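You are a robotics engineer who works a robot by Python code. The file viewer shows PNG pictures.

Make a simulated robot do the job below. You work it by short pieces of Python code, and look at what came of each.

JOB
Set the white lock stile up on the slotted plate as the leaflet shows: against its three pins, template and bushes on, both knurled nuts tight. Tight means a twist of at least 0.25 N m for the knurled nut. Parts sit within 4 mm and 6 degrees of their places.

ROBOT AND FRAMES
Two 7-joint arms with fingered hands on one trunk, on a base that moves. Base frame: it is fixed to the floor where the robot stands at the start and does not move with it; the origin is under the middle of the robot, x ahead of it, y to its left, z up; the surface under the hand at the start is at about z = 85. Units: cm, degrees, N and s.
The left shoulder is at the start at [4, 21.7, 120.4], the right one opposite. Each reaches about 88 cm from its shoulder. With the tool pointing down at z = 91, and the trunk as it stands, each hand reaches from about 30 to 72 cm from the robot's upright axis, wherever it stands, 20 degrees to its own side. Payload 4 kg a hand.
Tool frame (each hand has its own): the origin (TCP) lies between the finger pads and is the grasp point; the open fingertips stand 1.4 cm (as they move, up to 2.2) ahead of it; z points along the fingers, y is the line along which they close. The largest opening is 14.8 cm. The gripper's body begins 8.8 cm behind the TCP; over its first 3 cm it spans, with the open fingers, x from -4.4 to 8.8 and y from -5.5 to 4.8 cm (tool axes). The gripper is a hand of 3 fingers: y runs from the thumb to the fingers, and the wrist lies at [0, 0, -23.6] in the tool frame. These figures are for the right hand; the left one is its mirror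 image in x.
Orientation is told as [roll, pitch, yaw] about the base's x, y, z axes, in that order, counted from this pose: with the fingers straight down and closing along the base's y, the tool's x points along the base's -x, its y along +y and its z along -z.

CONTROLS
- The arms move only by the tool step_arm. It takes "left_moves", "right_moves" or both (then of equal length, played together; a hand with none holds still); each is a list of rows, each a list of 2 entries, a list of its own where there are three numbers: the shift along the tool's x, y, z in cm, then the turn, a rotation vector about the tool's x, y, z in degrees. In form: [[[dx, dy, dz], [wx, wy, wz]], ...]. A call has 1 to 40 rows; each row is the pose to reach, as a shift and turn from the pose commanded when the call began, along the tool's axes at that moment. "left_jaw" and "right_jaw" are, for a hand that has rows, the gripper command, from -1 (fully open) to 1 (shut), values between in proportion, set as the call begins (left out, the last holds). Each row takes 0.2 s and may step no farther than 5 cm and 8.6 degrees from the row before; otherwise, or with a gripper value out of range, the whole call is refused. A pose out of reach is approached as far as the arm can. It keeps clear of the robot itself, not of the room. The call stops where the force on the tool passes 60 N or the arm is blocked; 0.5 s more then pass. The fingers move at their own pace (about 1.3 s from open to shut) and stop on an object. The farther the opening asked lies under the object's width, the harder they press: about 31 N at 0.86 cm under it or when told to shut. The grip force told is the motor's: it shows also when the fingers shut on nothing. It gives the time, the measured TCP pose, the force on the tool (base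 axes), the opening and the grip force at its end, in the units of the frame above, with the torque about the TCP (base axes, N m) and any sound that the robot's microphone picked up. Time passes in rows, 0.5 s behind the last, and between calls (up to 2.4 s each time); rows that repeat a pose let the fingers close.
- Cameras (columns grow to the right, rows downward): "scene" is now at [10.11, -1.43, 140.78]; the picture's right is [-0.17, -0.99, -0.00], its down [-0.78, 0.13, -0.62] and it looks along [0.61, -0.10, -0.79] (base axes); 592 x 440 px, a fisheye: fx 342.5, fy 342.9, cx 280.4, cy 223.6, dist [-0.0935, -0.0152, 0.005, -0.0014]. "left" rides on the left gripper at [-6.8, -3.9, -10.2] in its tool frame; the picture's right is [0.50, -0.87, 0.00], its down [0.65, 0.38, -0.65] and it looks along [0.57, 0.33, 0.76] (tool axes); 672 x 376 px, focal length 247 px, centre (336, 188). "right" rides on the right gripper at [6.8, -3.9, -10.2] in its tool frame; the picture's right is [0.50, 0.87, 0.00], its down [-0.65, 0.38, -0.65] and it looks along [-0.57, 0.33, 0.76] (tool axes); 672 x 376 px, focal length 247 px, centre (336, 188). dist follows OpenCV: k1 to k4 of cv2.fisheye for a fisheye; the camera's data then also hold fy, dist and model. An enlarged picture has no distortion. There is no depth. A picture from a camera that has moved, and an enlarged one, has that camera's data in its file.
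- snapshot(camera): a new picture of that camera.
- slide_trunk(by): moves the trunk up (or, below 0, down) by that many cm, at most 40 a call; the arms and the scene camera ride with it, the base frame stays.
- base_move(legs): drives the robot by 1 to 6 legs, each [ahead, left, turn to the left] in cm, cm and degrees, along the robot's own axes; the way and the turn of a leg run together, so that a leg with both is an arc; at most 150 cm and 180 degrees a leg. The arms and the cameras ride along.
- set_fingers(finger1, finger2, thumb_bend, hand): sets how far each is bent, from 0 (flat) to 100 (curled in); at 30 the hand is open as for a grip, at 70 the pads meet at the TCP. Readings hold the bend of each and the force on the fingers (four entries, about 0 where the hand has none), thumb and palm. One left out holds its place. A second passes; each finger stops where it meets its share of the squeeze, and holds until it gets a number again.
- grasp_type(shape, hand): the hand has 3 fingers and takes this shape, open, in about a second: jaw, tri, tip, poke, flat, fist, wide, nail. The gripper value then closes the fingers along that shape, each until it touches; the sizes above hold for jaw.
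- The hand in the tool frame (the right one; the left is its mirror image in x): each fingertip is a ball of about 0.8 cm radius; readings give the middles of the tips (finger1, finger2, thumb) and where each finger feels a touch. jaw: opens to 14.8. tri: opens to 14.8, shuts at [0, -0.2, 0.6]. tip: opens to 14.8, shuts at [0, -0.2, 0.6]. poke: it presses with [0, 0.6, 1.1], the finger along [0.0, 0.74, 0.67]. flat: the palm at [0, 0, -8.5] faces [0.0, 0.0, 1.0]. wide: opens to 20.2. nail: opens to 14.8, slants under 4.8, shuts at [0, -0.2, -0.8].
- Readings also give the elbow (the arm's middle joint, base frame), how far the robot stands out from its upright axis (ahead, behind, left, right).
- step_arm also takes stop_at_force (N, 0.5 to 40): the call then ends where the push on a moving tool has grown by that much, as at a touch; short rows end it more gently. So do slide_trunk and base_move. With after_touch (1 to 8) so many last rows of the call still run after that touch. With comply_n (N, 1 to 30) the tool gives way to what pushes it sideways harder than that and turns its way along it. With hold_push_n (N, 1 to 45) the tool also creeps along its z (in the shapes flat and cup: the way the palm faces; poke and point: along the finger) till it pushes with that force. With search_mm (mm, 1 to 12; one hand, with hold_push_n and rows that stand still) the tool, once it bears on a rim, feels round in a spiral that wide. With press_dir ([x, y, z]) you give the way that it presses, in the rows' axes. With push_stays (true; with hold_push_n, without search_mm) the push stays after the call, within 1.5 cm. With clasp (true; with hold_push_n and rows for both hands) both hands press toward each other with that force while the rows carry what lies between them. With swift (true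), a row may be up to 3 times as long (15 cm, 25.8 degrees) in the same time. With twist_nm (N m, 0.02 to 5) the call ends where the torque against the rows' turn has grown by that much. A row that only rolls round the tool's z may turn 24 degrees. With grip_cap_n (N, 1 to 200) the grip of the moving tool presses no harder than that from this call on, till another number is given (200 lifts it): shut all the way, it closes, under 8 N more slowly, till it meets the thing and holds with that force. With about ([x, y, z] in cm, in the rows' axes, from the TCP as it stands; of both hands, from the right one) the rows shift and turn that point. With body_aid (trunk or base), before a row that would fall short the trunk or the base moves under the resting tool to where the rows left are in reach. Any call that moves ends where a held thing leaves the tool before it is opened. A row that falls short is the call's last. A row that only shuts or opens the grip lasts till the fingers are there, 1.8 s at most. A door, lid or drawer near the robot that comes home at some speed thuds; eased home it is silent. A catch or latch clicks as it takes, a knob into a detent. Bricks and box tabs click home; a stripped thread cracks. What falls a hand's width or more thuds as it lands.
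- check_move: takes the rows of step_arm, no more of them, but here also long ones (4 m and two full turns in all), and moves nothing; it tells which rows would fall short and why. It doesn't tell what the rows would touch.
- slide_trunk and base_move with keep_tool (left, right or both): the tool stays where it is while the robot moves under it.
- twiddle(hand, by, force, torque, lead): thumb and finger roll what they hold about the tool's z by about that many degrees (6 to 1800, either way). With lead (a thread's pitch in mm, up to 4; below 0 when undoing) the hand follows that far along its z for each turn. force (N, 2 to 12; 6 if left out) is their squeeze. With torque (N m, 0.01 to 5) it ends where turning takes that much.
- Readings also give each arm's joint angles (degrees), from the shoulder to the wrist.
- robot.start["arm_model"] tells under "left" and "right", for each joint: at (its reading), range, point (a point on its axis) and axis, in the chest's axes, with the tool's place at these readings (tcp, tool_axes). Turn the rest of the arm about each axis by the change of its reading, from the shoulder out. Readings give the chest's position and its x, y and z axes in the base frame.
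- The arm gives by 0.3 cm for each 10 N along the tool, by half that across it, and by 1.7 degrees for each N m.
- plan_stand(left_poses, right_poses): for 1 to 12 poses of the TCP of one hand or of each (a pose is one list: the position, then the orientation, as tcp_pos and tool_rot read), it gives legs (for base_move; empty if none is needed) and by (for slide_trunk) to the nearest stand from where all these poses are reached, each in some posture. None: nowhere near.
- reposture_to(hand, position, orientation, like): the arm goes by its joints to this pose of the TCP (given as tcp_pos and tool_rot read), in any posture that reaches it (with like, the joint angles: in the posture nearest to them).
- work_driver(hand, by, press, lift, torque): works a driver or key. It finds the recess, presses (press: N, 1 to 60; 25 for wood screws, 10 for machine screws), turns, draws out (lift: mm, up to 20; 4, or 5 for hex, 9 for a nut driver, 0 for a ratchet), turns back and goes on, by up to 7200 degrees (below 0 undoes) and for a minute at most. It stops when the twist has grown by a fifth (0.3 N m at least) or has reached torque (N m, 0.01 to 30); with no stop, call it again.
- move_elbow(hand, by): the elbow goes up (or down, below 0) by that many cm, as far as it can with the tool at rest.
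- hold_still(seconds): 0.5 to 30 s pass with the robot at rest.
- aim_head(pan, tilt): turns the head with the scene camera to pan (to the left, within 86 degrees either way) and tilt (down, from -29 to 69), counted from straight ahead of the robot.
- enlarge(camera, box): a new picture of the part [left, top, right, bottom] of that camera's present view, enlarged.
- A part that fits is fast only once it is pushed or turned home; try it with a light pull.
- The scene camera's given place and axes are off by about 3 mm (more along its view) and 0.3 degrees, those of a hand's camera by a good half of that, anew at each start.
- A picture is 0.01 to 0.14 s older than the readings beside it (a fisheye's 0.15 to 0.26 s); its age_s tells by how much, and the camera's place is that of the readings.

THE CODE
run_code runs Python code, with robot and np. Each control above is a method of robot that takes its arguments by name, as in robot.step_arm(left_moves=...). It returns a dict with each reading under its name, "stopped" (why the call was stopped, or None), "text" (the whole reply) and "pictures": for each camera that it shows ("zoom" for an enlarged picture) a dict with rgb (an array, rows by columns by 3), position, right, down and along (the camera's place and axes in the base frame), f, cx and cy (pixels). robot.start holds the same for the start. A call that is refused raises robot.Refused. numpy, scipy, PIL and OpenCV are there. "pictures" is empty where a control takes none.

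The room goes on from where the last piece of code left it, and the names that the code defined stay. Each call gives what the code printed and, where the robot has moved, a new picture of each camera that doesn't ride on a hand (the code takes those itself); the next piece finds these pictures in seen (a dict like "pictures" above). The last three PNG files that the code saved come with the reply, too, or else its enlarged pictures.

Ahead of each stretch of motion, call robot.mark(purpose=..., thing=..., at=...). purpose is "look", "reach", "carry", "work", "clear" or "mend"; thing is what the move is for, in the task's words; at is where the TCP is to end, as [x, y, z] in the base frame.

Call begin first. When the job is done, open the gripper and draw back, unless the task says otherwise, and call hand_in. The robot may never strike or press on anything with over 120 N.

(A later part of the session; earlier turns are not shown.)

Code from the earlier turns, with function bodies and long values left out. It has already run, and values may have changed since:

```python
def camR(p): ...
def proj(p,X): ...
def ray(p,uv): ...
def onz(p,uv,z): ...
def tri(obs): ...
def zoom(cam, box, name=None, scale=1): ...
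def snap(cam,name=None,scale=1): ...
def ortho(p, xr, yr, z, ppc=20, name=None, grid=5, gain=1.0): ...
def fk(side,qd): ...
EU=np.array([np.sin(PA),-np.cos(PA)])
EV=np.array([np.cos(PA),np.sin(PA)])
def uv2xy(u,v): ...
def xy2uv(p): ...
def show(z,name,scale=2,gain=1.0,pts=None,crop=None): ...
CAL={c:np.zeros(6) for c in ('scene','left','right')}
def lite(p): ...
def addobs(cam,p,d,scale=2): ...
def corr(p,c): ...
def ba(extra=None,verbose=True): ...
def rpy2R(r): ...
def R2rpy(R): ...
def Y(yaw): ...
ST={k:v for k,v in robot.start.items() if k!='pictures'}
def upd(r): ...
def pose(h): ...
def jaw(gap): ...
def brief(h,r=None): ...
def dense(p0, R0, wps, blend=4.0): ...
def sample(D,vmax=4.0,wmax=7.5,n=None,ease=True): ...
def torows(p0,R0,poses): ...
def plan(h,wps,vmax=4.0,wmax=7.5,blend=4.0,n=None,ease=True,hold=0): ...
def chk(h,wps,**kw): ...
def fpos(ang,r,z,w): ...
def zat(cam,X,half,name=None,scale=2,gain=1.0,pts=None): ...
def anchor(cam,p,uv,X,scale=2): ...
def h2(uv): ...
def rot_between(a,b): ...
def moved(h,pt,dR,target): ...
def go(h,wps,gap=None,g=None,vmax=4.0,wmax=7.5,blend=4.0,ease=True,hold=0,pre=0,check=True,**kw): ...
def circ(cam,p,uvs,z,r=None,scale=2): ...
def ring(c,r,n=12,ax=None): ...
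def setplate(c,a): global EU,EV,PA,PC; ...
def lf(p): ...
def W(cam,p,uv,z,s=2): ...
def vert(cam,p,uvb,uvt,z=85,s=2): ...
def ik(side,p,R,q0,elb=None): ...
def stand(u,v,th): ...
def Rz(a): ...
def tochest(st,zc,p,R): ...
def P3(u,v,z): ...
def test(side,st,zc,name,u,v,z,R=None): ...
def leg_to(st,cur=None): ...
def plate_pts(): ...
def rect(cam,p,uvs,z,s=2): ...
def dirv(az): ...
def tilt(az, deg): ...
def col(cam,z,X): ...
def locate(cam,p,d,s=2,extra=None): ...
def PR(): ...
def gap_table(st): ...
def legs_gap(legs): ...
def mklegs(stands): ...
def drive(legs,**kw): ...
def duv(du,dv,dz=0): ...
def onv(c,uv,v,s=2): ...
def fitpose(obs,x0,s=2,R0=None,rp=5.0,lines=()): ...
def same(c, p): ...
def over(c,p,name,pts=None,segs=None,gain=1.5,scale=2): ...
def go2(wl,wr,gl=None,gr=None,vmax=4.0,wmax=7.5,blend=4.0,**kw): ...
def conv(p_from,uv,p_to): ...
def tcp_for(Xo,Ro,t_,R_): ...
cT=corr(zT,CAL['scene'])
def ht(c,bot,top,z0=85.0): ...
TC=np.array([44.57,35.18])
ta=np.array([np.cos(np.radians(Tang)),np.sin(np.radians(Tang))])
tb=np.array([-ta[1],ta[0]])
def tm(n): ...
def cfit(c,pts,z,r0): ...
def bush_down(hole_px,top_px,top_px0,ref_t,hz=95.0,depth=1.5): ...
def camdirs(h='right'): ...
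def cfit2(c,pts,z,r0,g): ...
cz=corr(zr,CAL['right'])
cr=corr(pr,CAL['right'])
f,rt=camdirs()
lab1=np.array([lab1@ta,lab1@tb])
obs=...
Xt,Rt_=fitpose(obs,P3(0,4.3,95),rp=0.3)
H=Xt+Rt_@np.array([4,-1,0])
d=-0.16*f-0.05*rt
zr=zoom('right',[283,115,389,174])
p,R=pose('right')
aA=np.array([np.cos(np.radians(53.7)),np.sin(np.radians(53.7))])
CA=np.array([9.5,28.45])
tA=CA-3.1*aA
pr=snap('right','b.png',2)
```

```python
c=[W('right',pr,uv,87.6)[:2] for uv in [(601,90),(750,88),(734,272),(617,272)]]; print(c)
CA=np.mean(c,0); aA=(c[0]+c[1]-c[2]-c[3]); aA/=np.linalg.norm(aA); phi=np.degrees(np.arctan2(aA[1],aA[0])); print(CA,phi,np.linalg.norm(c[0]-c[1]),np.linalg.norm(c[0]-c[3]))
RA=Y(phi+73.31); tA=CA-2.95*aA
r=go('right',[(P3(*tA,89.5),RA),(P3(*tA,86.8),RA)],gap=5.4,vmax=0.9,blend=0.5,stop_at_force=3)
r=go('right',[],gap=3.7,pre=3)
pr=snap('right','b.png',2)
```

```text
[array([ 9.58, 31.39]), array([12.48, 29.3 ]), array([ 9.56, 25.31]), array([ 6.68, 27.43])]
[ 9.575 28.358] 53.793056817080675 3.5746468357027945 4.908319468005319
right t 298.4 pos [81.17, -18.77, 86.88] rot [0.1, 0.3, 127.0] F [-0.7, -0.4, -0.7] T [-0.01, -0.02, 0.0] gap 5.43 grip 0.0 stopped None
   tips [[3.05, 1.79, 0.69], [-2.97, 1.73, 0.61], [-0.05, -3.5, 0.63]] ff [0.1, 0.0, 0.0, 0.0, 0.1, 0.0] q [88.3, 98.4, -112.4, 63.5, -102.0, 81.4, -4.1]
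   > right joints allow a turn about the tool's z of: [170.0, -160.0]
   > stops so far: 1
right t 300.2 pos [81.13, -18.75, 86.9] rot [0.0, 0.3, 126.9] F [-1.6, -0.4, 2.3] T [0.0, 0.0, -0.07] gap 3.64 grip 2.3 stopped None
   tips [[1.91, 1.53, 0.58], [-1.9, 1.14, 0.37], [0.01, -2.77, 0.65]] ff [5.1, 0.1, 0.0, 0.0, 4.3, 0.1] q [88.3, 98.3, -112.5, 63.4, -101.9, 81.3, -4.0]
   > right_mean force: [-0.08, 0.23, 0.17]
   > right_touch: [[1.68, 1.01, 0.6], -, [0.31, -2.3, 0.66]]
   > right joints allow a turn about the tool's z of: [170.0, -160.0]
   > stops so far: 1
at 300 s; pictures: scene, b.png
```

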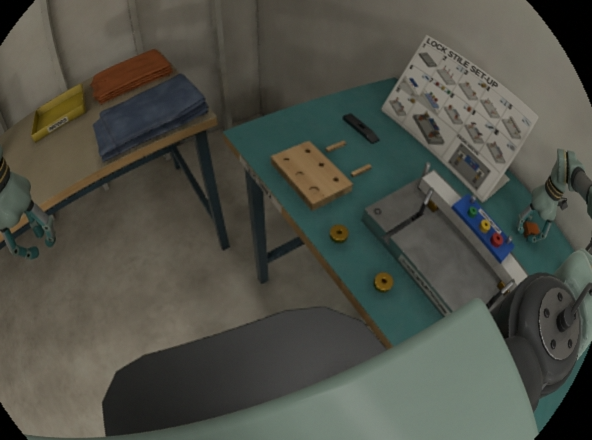

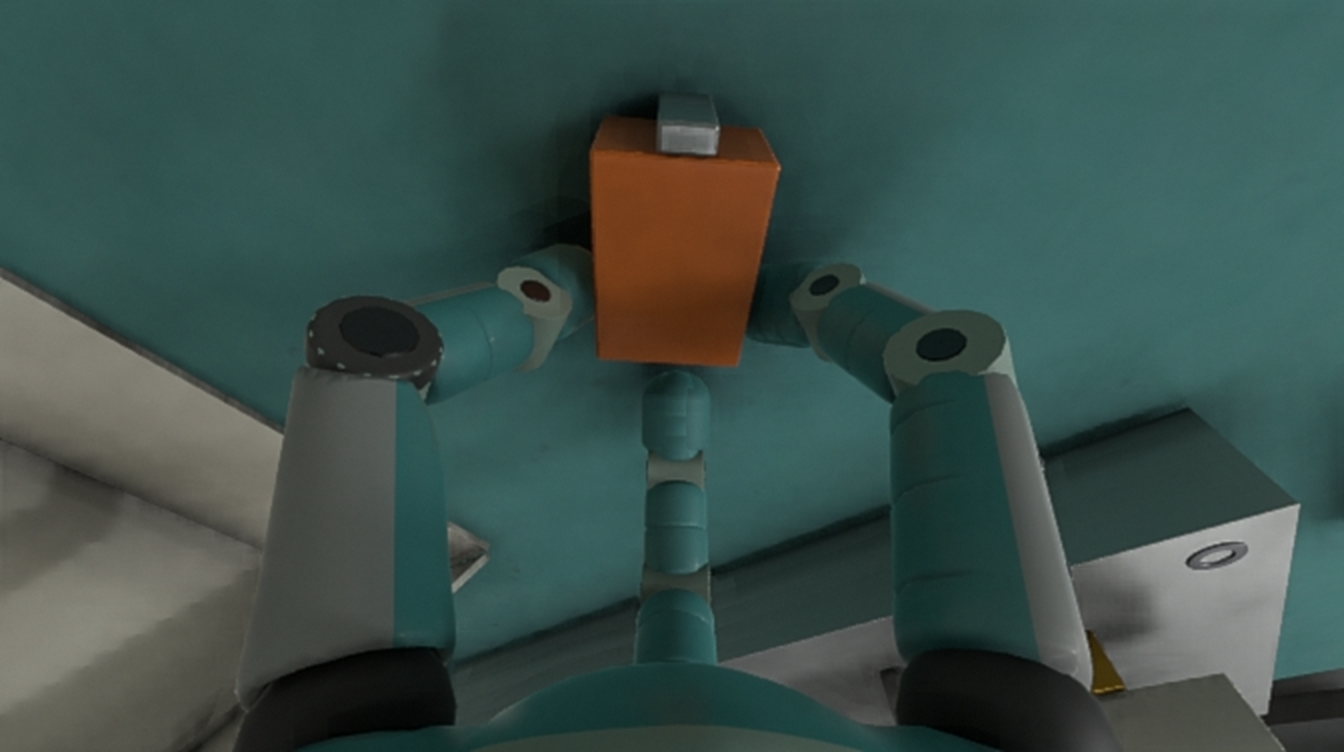

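```python
c=[W('right',pr,uv,87.6)[:2] for uv in [(591,152),(781,168),(740,367),(598,358)]]
CA=np.mean(c,0); aA=(c[0]+c[1]-c[2]-c[3]); aA/=np.linalg.norm(aA); print(CA,np.degrees(np.arctan2(aA[1],aA[0])))
p,R=pose('right'); a3=np.array([*(aA[0]*EU+aA[1]*EV),0])
print('contacts from end',[ (xy2uv(p+R@np.array(t))-CA)@aA+2.5 for t in ([1.68,1.01,0.6],[0.31,-2.3,0.66])])
pA0=p.copy()
def arcp(p0,a3,th,L=4.75,h=1.25):
    t=np.radians(th); return p0+a3*(L-L*np.cos(t)+h*np.sin(t))+np.array([0,0,L*np.sin(t)+h*np.cos(t)-h])
robot.mark(purpose="carry", thing="orange heel block", at=P3(-12.5,-8.3,93.8).round(1).tolist())
r=go('right',[(arcp(pA0,a3,t),R) for t in (10,20,30)],vmax=0.4,blend=0.2)
pr=snap('right','b.png',2)
zs=zat('scene',P3(9.5,28.45,87.5),20,'a.png',gain=1.4)
```

```text
[ 9.62  27.847] 49.57556311391402
contacts from end [np.float64(1.021382718502912), np.float64(1.2403510279728798)]
right t 303.2 pos [82.19, -19.36, 89.22] rot [0.0, 0.3, 127.0] F [0.5, -0.5, 0.4] T [-0.01, 0.04, -0.02] gap 3.65 grip 0.0 stopped stopped in row 9 (right hand): the held thing left the tool; the commanded pose is now the measured one
   tips [[2.32, 1.34, 0.62], [-2.31, 1.31, 0.64], [-0.05, -2.71, 0.55]] ff [0.0, 0.0, 0.0, 0.0, 0.1, 0.1] q [87.5, 99.1, -107.1, 61.4, -105.6, 87.0, -8.4]
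   > right joints allow a turn about the tool's z of: [180.0, -160.0]
   > stops so far: 1
   > stopped in row 9 (right hand): the held thing left the tool; the commanded pose is now the measured one
at 303 s; pictures: scene, b.png, a.png
```

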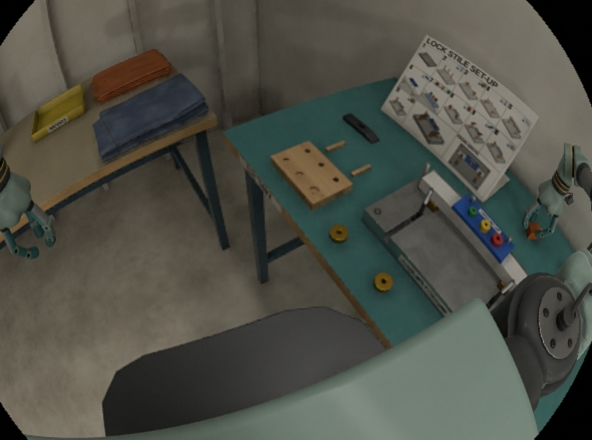

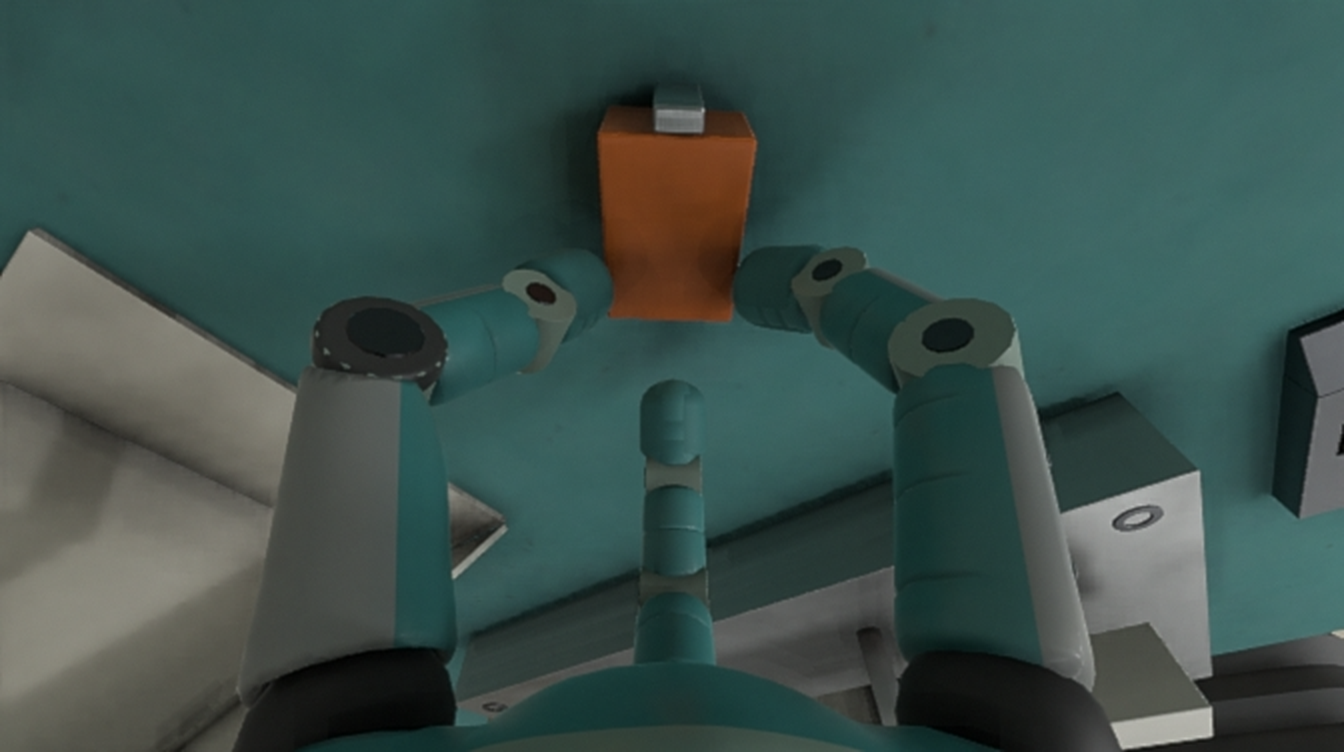

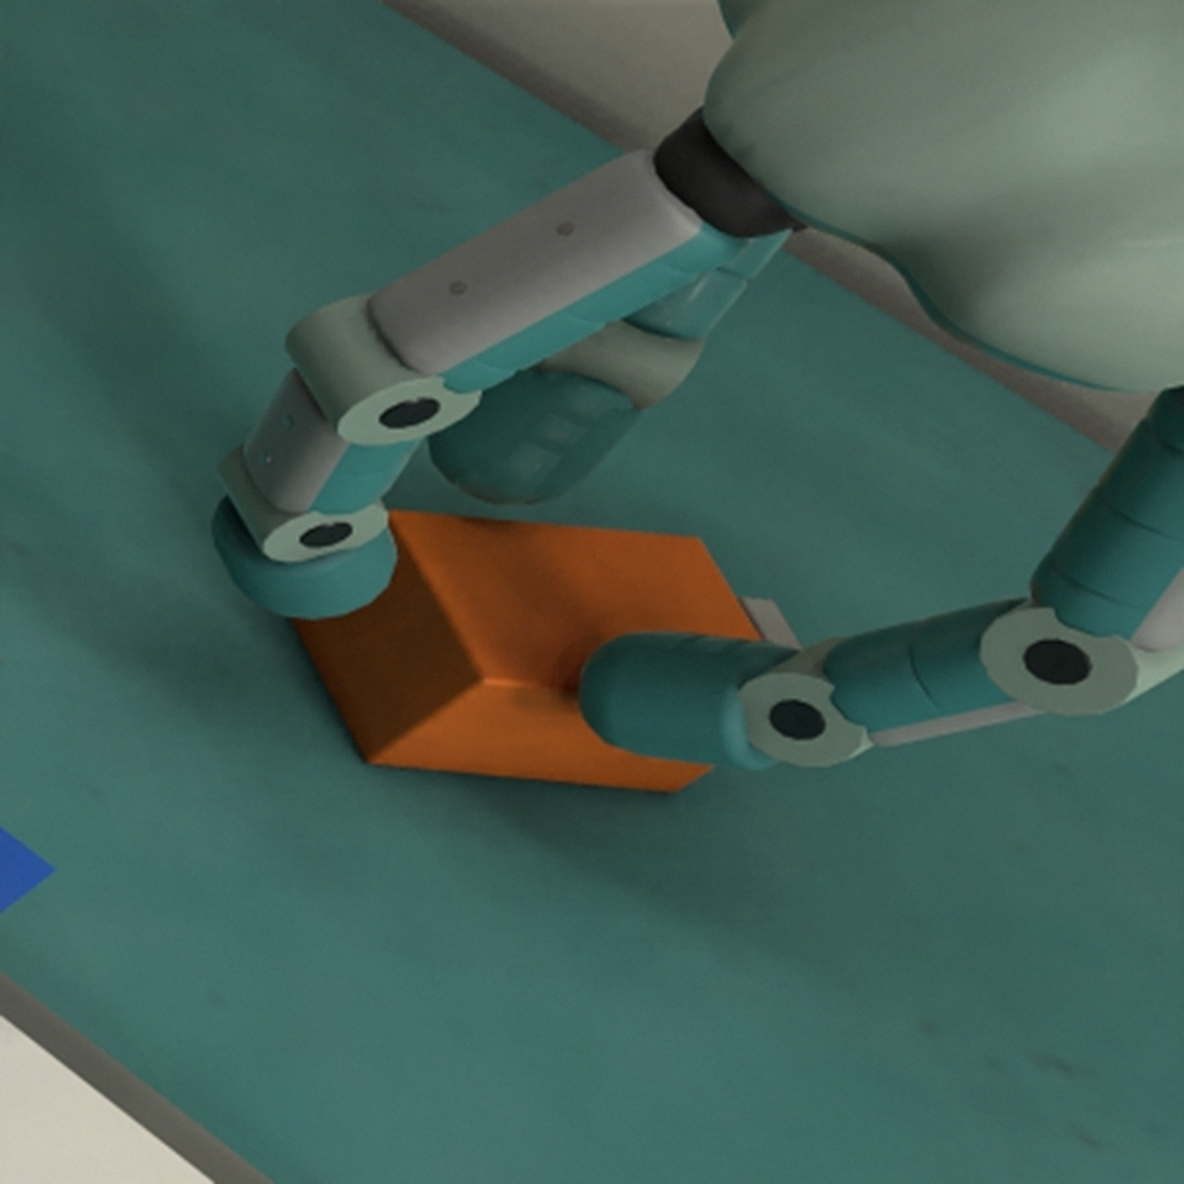

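```python
c=[W('right',pr,uv,87.6)[:2] for uv in [(598,132),(757,140),(732,322),(610,317)]]
CA=np.mean(c,0); aA=(c[0]+c[1]-c[2]-c[3]); aA/=np.linalg.norm(aA); phi=np.degrees(np.arctan2(aA[1],aA[0])); print(CA,phi)
RA=Y(phi+73.31); tA=CA-2.75*aA
robot.mark(purpose="mend", thing="orange heel block", at=P3(*tA,86.75).round(1).tolist())
p,R=pose('right')
r=go('right',[(P3(*tA,88.9),RA),(P3(*tA,86.75),RA)],gap=5.0,pre=1,vmax=0.8,blend=0.3,stop_at_force=3,grip_cap_n=6)
print(ST['right_bend'])
r=upd(robot.set_fingers(finger1=62,thumb_bend=62,hand='right')); brief('right',r); print(ST['right_bend'])
pr=snap('right','b.png',2)
```

```text
[10.303 28.793] 51.931036368250716
right t 305.4 pos [81.93, -19.25, 86.69] rot [-0.1, 0.1, 125.4] F [0.2, 0.4, 0.1] T [0.0, 0.0, 0.01] gap 4.94 grip 0.1 stopped None
   tips [[2.77, 1.6, 0.6], [-2.91, 1.66, 0.61], [0.0, -3.31, 0.62]] ff [0.0, 0.0, 0.0, 0.0, 0.0, 0.0] q [86.9, 97.8, -112.6, 60.6, -99.2, 80.2, -4.9]
   > right joints allow a turn about the tool's z of: [170.0, -160.0]
   > stops so far: 1
[57.0, 56.0, 57.0]
right t 306.8 pos [81.93, -19.23, 86.69] rot [-0.1, 0.1, 125.4] F [-0.3, 0.3, -0.3] T [-0.01, 0.04, -0.02] gap 3.26 grip 5.0 stopped None
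   tips [[2.48, 1.61, 0.7], [-2.91, 1.66, 0.61], [0.07, -2.58, 0.56]] ff [4.4, 0.0, 0.0, 0.1, 4.9, 0.0] q [86.9, 97.8, -112.6, 60.6, -99.2, 80.2, -4.9]
   > right_mean force: [0.57, 0.38, 0.16]
   > right_touch: [[2.22, 1.1, 0.78], -, [0.32, -1.95, 0.63]]
   > stops so far: 1
[58.0, 56.0, 61.0]
at 307 s; pictures: scene, b.png
```

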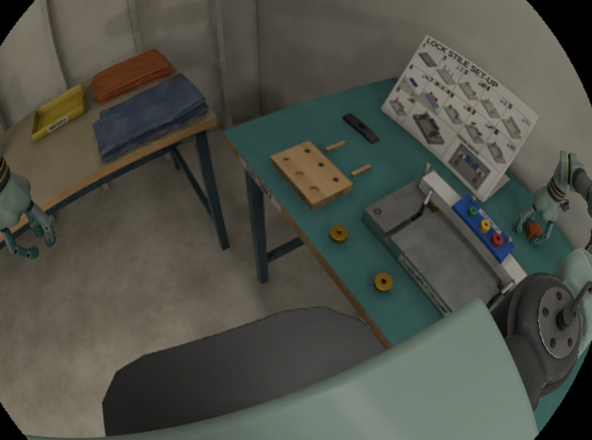

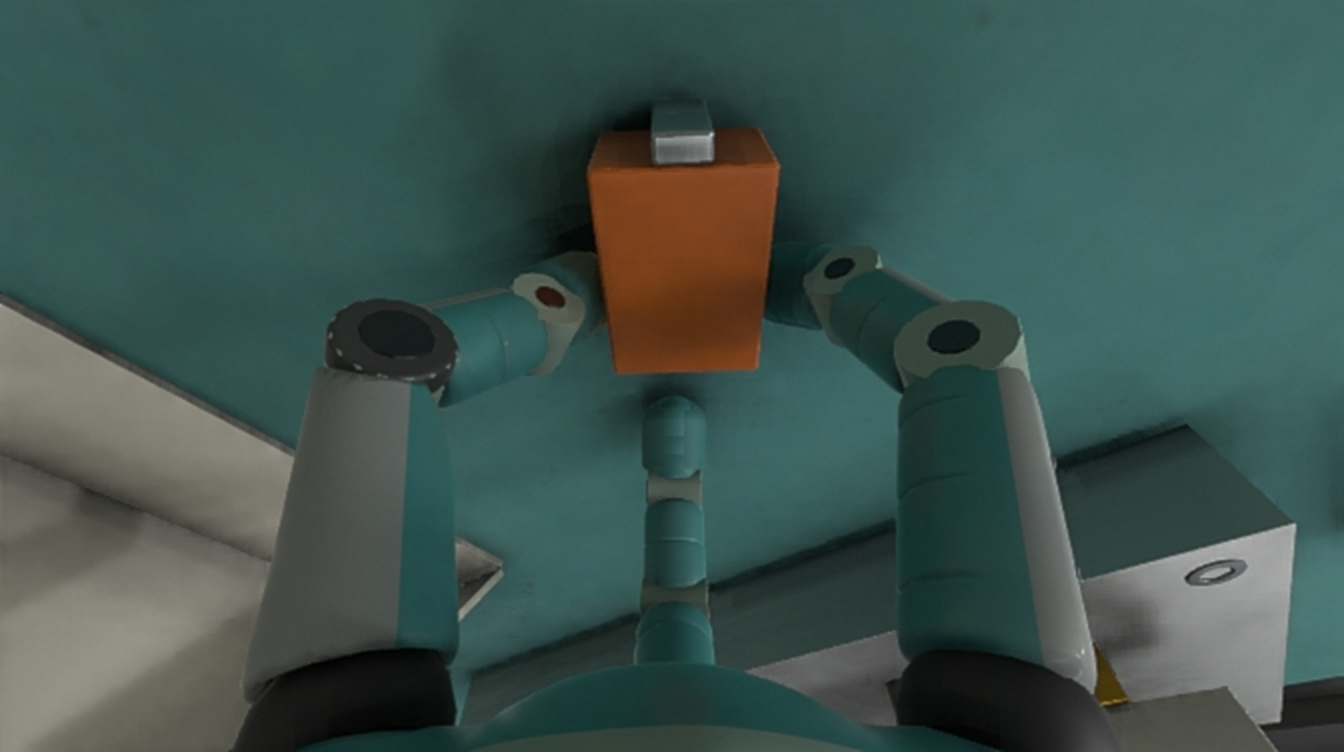

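```python
c=[W('right',pr,uv,87.6)[:2] for uv in [(587,170),(781,167),(758,371),(614,374)]]
CA=np.mean(c,0); aA=(c[0]+c[1]-c[2]-c[3]); aA/=np.linalg.norm(aA); print(CA,np.degrees(np.arctan2(aA[1],aA[0])))
p,R=pose('right'); a3=np.array([*(aA[0]*EU+aA[1]*EV),0])
ce=[ (xy2uv(p+R@np.array(t))-CA)@aA+2.5 for t in ([2.22,1.1,0.78],[0.32,-1.95,0.63])]; print('contacts from end',ce)
pA0=p.copy(); LA=5.5-np.mean(ce); hA=p[2]-0.7-85.05
robot.mark(purpose="carry", thing="orange heel block", at=P3(-12.5,-8.3,93.8).round(1).tolist())
r=go('right',[(arcp(pA0,a3,t,LA,hA),R) for t in (10,20,30)],vmax=0.4,blend=0.2)
pr=snap('right','b.png',2)
zs=zat('scene',P3(10.5,29.5,87.5),20,'a.png',gain=1.4)
```

```text
[10.453 28.377] 53.56353179667597
contacts from end [np.float64(1.2835833296512924), np.float64(1.2550687186119631)]
right t 308.9 pos [82.96, -19.68, 88.84] rot [0.1, 0.0, 125.4] F [0.5, 0.1, -2.8] T [-0.02, 0.07, 0.0] gap 3.27 grip 4.3 stopped None
   tips [[2.71, 1.56, 0.77], [-2.91, 1.66, 0.61], [-0.01, -2.35, 0.58]] ff [4.4, 0.0, 0.0, 0.1, 4.3, 0.0] q [86.3, 98.4, -107.8, 58.7, -102.7, 85.5, -8.6]
   > right_touch: [[2.28, 1.08, 0.89], -, [0.25, -1.79, 0.53]]
   > right joints allow a turn about the tool's z of: [180.0, -160.0]
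   > stops so far: 1
at 309 s; pictures: scene, b.png, a.png
```

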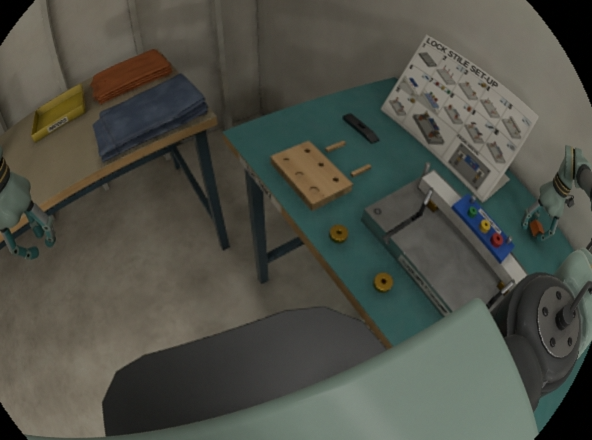

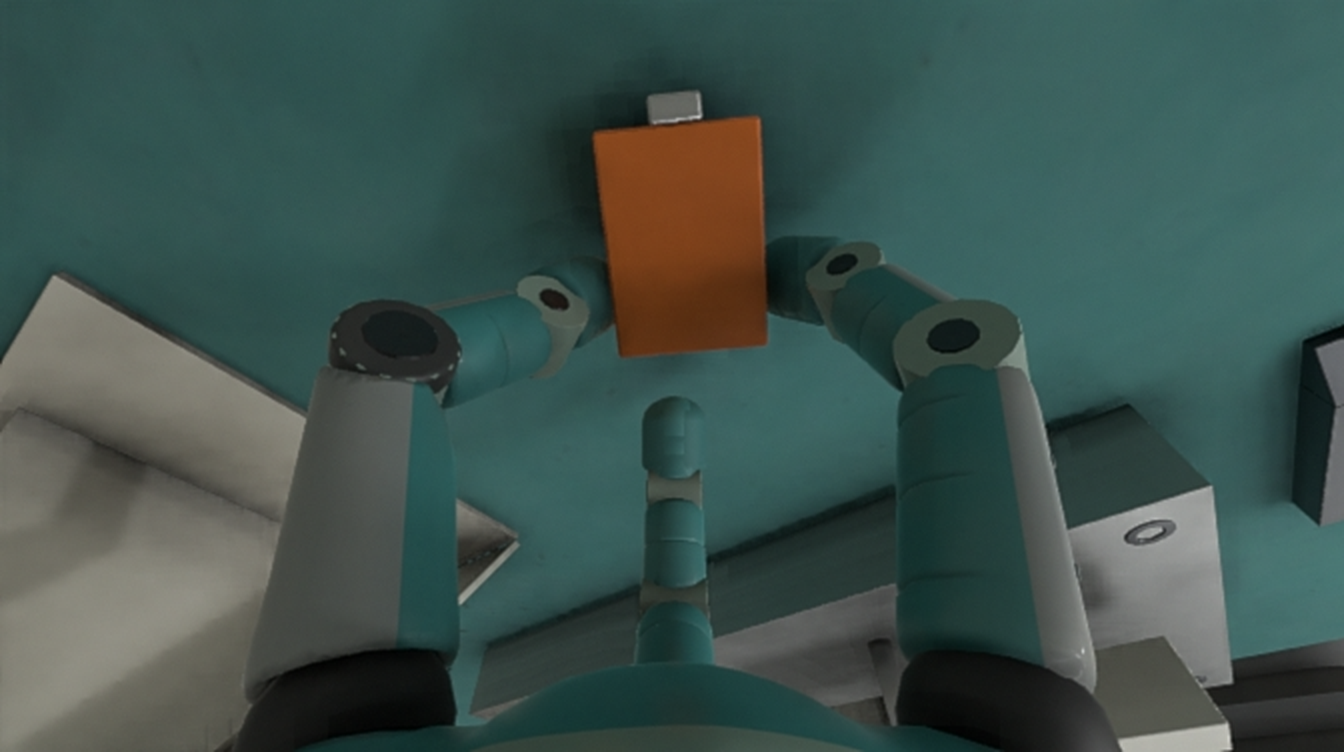

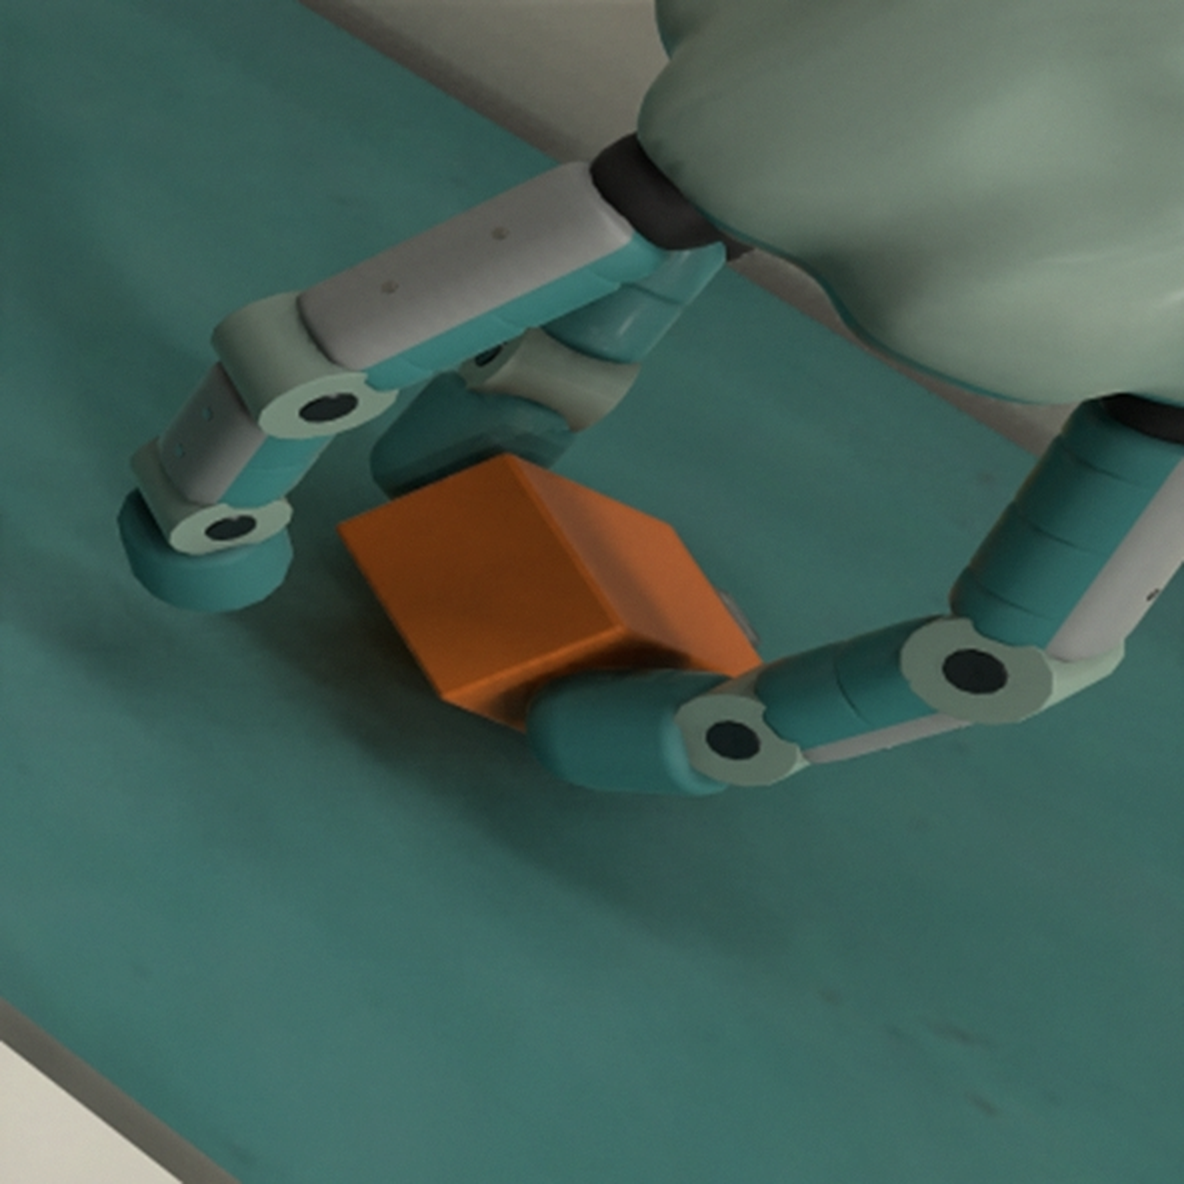

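```python
def Rblock(a3,th):
    # th=0 lying with the tongue along a3, th=90 upright
    t=np.radians(th); up=np.array([0,0,1.]); z=-a3*np.cos(t)+up*np.sin(t); y=up*np.cos(t)+a3*np.sin(t); return np.column_stack([np.cross(y,z),y,z])
def blockinfo(Xb,Rb):
    p,R=pose('right')
    print('tilt',np.degrees(np.arcsin(Rb[2,2])).round(1),'roll',np.degrees(np.arcsin(Rb[2,0])).round(1),'x az',(np.degrees(np.arctan2(Rb[:2,0]@EV,Rb[:2,0]@EU))).round(1))
    for t in ST['right_touch']:
        if t is not None and not isinstance(t,str): print('contact',(Rb.T@(p+R@np.array(t)-Xb)).round(2))
    print('tongue edge z',[(Xb+Rb@np.array([0,y,-0.5]))[2].round(2) for y in (-1.2,1.2)])
cr=corr(pr,CAL['right']); czs=corr(zs,CAL['scene']); bx,by=1.78,1.28
obs=[(cr,(-bx,by,0),(593,133)),(cr,(bx,by,0),(761,116)),(cr,(-bx,by,5),(620,357)),(cr,(bx,by,5),(767,345)),
 (czs,(-bx,by,5),(509,454)),(czs,(-bx,-by,5),(338,526)),(czs,(bx,-by,5),(442,699)),(czs,(bx,by,5),(624,627)),(czs,(-bx,by,0),(672,524))]
Xb,Rb=fitpose(obs[:4],P3(12,30,86),R0=Rblock(a3,30),rp=30); print(ST['right_touch']); blockinfo(Xb,Rb)
Xb,Rb=fitpose(obs,P3(12,30,86),R0=Rblock(a3,30),rp=30); blockinfo(Xb,Rb)
```

```text
fit uv [12.227 31.191] z 86.46 rot(u,v,z) [ 6.82 -3.2   3.06] res [0.01 0.01 0.02 0.01]
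[[2.28, 1.08, 0.89], None, [0.25, -1.79, 0.53]]
tilt 22.6 roll -1.3 x az -33.3
contact [1.71 0.09 3.77]
contact [-1.81  0.33  3.92]
tongue edge z [np.float64(85.16), np.float64(87.38)]
  fit uv [12.124 31.196] z 86.48 rot(u,v,z) [ 5.75 -1.11  2.32] res [0.06 0.08 0.11 0.09 0.05 0.03 0.05 0.09 0.12]
tilt 24.6 roll -2.4 x az -34.0
contact [ 1.81 -0.    3.71]
contact [-1.72  0.15  3.88]
tongue edge z [np.float64(85.19), np.float64(87.36)]
at 309 s; pictures: none, as the robot has not moved
```

```python
p,R=pose('right'); ah=-Rb[:,2].copy(); ah[2]=0; ah/=np.linalg.norm(ah)
LA,hA,th0=4.35,1.35,24
base=arcp(np.zeros(3),ah,th0,LA,hA)
wps=[(p+arcp(np.zeros(3),ah,t,LA,hA)-base-[0,0,0.1*(t-th0)/66],R) for t in (35,45,55,65,75,83,90)]
print(xy2uv(wps[-1][0]),wps[-1][0][2])
r=go('right',wps,vmax=0.5,blend=0.3,grip_cap_n=8)
print(ST['right_bend'])
pr=snap('right','b.png',2)
zs=zat('scene',P3(12,31,88),20,'a.png',gain=1.4)
```

```text
[11.864 31.502] 90.08740923480276
right t 311.8 pos [87.43, -21.21, 90.01] rot [0.1, 0.0, 125.4] F [-0.3, 0.7, 0.7] T [-0.01, -0.01, 0.03] gap 3.27 grip 5.3 stopped None
   tips [[2.8, 1.57, 0.81], [-2.91, 1.66, 0.61], [-0.05, -2.2, 0.46]] ff [5.3, 0.0, 0.1, 0.0, 5.5, 0.0] q [83.6, 92.4, -109.5, 38.1, -94.9, 88.7, -25.4]
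   > right_touch: [[2.45, 1.23, 0.82], -, [0.28, -1.66, 0.59]]
   > right joints allow a turn about the tool's z of: [190.0, -140.0]
   > stops so far: 1
[56.0, 56.0, 62.0]
at 312 s; pictures: scene, b.png, a.png
```

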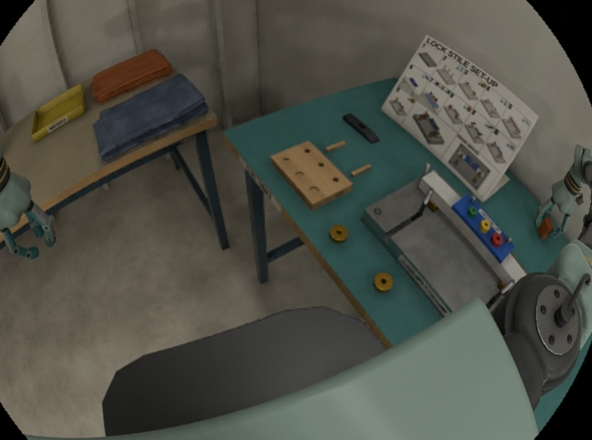

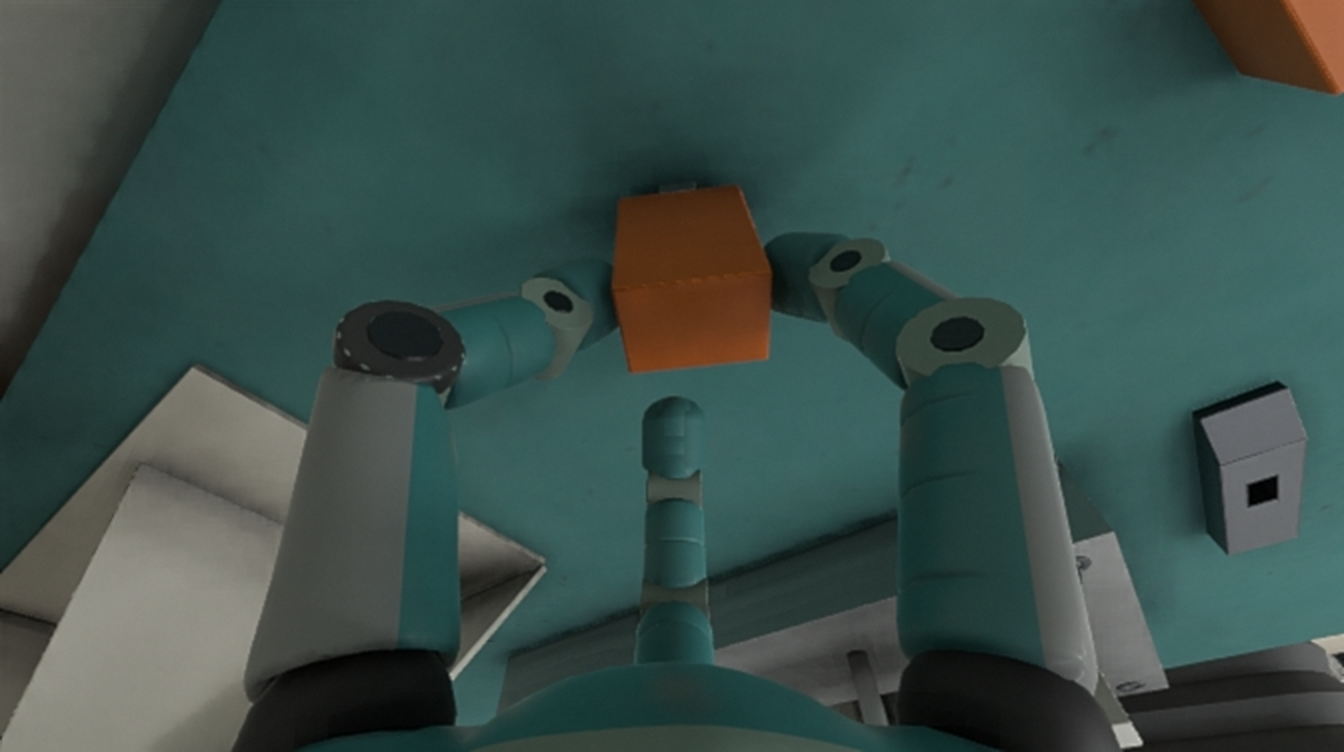

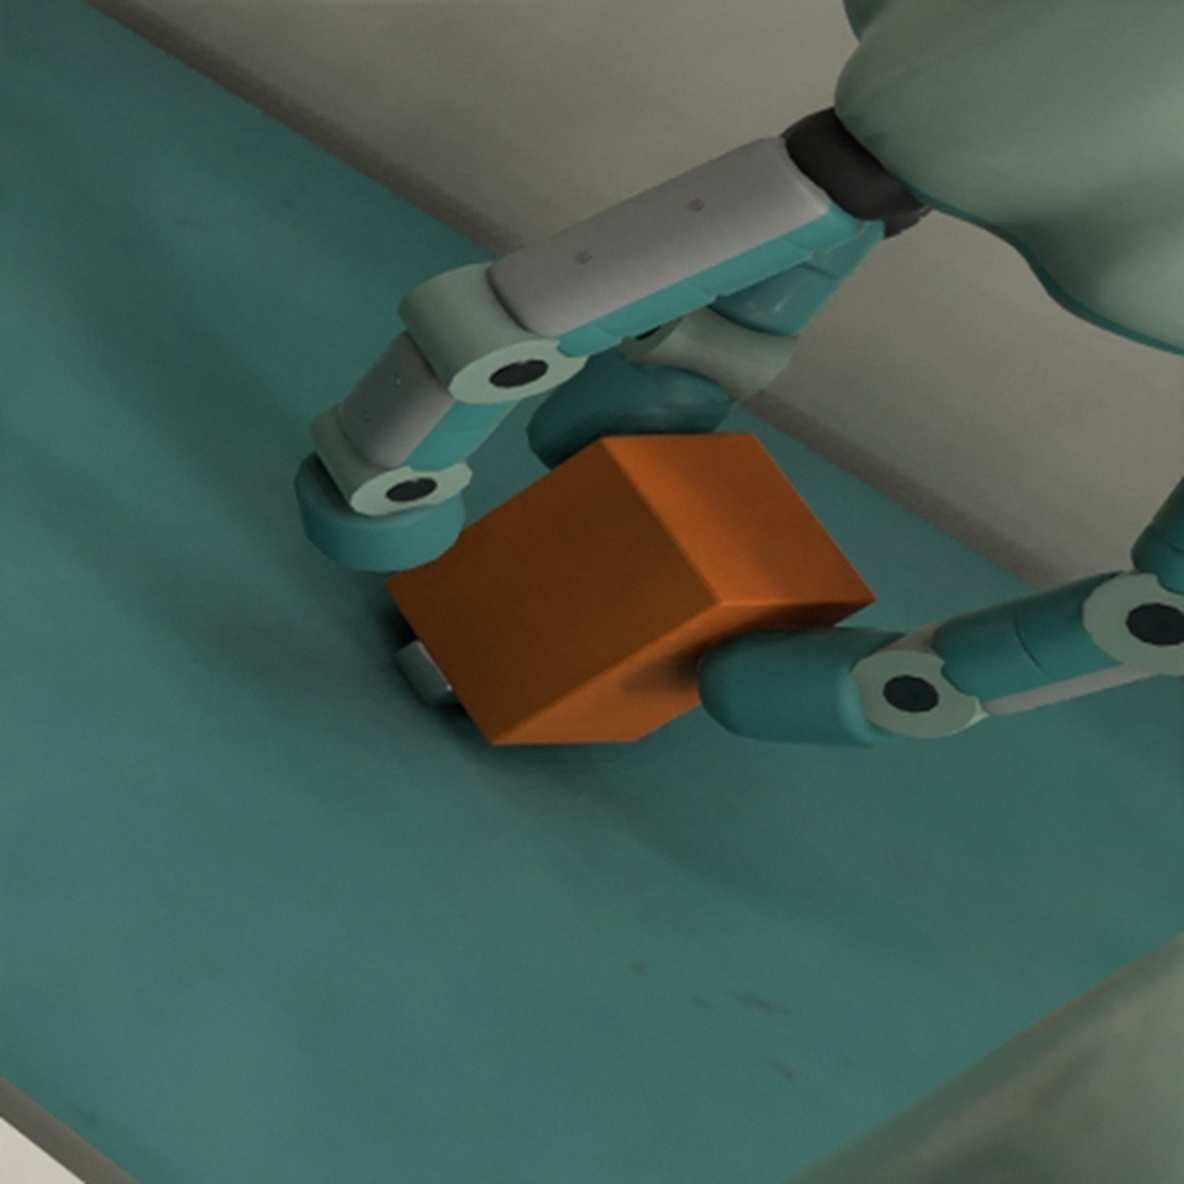

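```python
p,R=pose('right')
r=go('right',[(p+[-0.8,0,2.0],R)],pre=3,vmax=0.6,grip_cap_n=18)
print(ST['right_bend'])
pr=snap('right','b.png',2)
zs=zat('scene',P3(12,31,90),20,'a.png',gain=1.4)
```

```text
right t 314.3 pos [86.57, -21.37, 92.08] rot [0.1, 0.0, 125.4] F [-0.1, -0.3, 0.4] T [-0.01, 0.01, 0.01] gap 2.23 grip 0.4 stopped stopped in row 9 (right hand): the held thing left the tool; the commanded pose is now the measured one
   tips [[2.36, 0.73, 0.52], [-2.91, 1.66, 0.61], [0.02, -2.32, 0.6]] ff [0.4, 0.1, 0.1, 0.0, 0.0, 0.0] q [85.1, 96.0, -102.1, 45.2, -105.5, 93.6, -22.4]
   > right joints allow a turn about the tool's z of: [190.0, -150.0]
   > stops so far: 1
   > stopped in row 9 (right hand): the held thing left the tool; the commanded pose is now the measured one
[62.0, 56.0, 62.0]
at 314 s; pictures: scene, b.png, a.png
```

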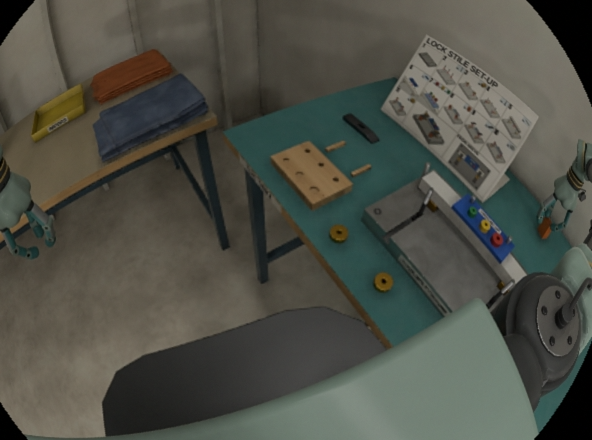

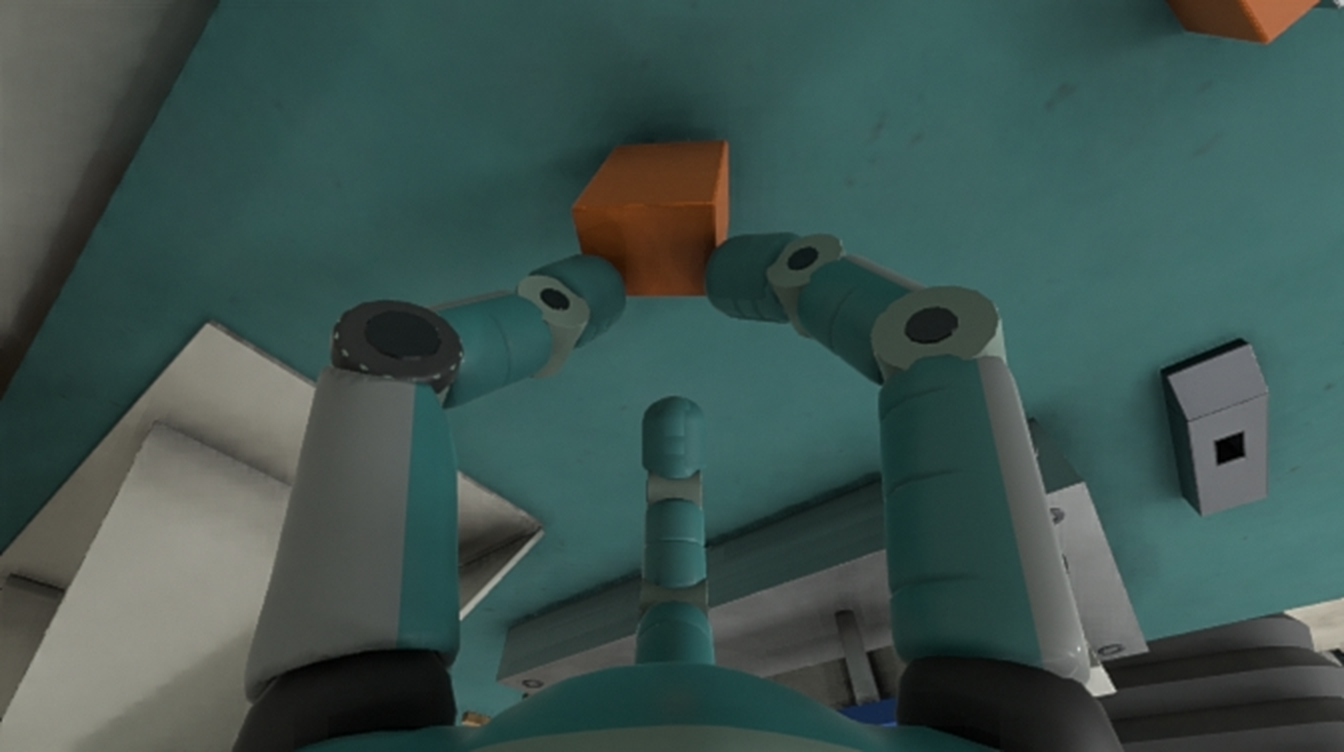

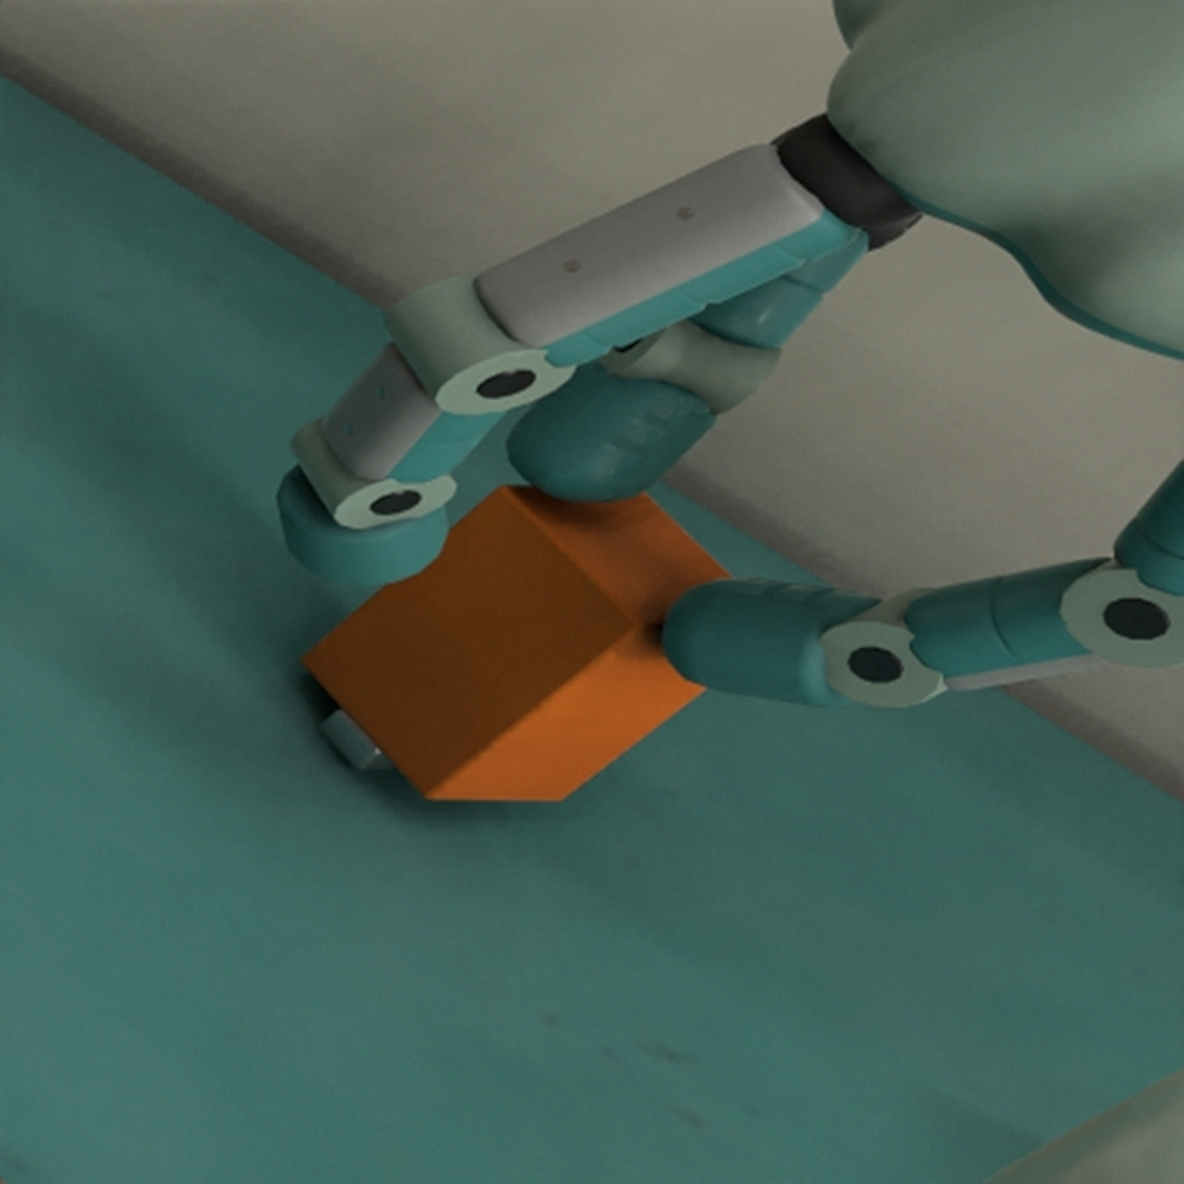

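```python
cr=corr(pr,CAL['right']); czs=corr(zs,CAL['scene'])
obs=[(cr,(-bx,by,0),(616,146)),(cr,(bx,by,0),(728,141)),(cr,(-bx,by,5),(572,208)),(cr,(bx,by,5),(714,203)),
 (czs,(-bx,-by,5),(503,487)),(czs,(bx,-by,5),(632,626)),(czs,(bx,-by,0),(428,798)),(czs,(-bx,-by,0),(301,661)),(czs,(bx,by,0),(563,800)),(czs,(-bx,by,5),(646,492))]
Xb,Rb=fitpose(obs[:4],P3(12.5,32.5,85.6),R0=Rblock(ah,90),rp=30); blockinfo(Xb,Rb)
Xb,Rb=fitpose(obs,P3(12.5,32.5,85.6),R0=Rblock(ah,90),rp=30); blockinfo(Xb,Rb)
p,R=pose('right')
for t in ST['right_fingertips']: print('tip in block',(Rb.T@(p+R@np.array(t)-Xb)).round(2))
zr=zoom('right',[270,55,412,160]); show(zr,'a.png',2,1.6)
```

```text
fit uv [13.099 32.202] z 85.66 rot(u,v,z) [-4.74 -6.64 -0.08] res [0.03 0.03 0.02 0.02]
tilt 81.8 roll 8.1 x az -33.0
contact [ 2.91 -0.8   5.23]
contact [-0.63 -0.92  5.97]
tongue edge z [np.float64(85.18), np.float64(85.16)]
  fit uv [13.037 32.305] z 85.79 rot(u,v,z) [-3.77 -6.2  -1.83] res [0.09 0.08 0.06 0.1  0.05 0.12 0.1  0.05 0.15 0.05]
tilt 82.7 roll 7.3 x az -34.8
contact [ 2.95 -0.72  5.15]
contact [-0.6  -0.95  5.83]
tongue edge z [np.float64(85.28), np.float64(85.3)]
tip in block [ 2.52 -0.52  5.5 ]
tip in block [ 0.42 -5.44  5.71]
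tip in block [-1.29 -0.8   5.91]
at 314 s; pictures: a.png
```

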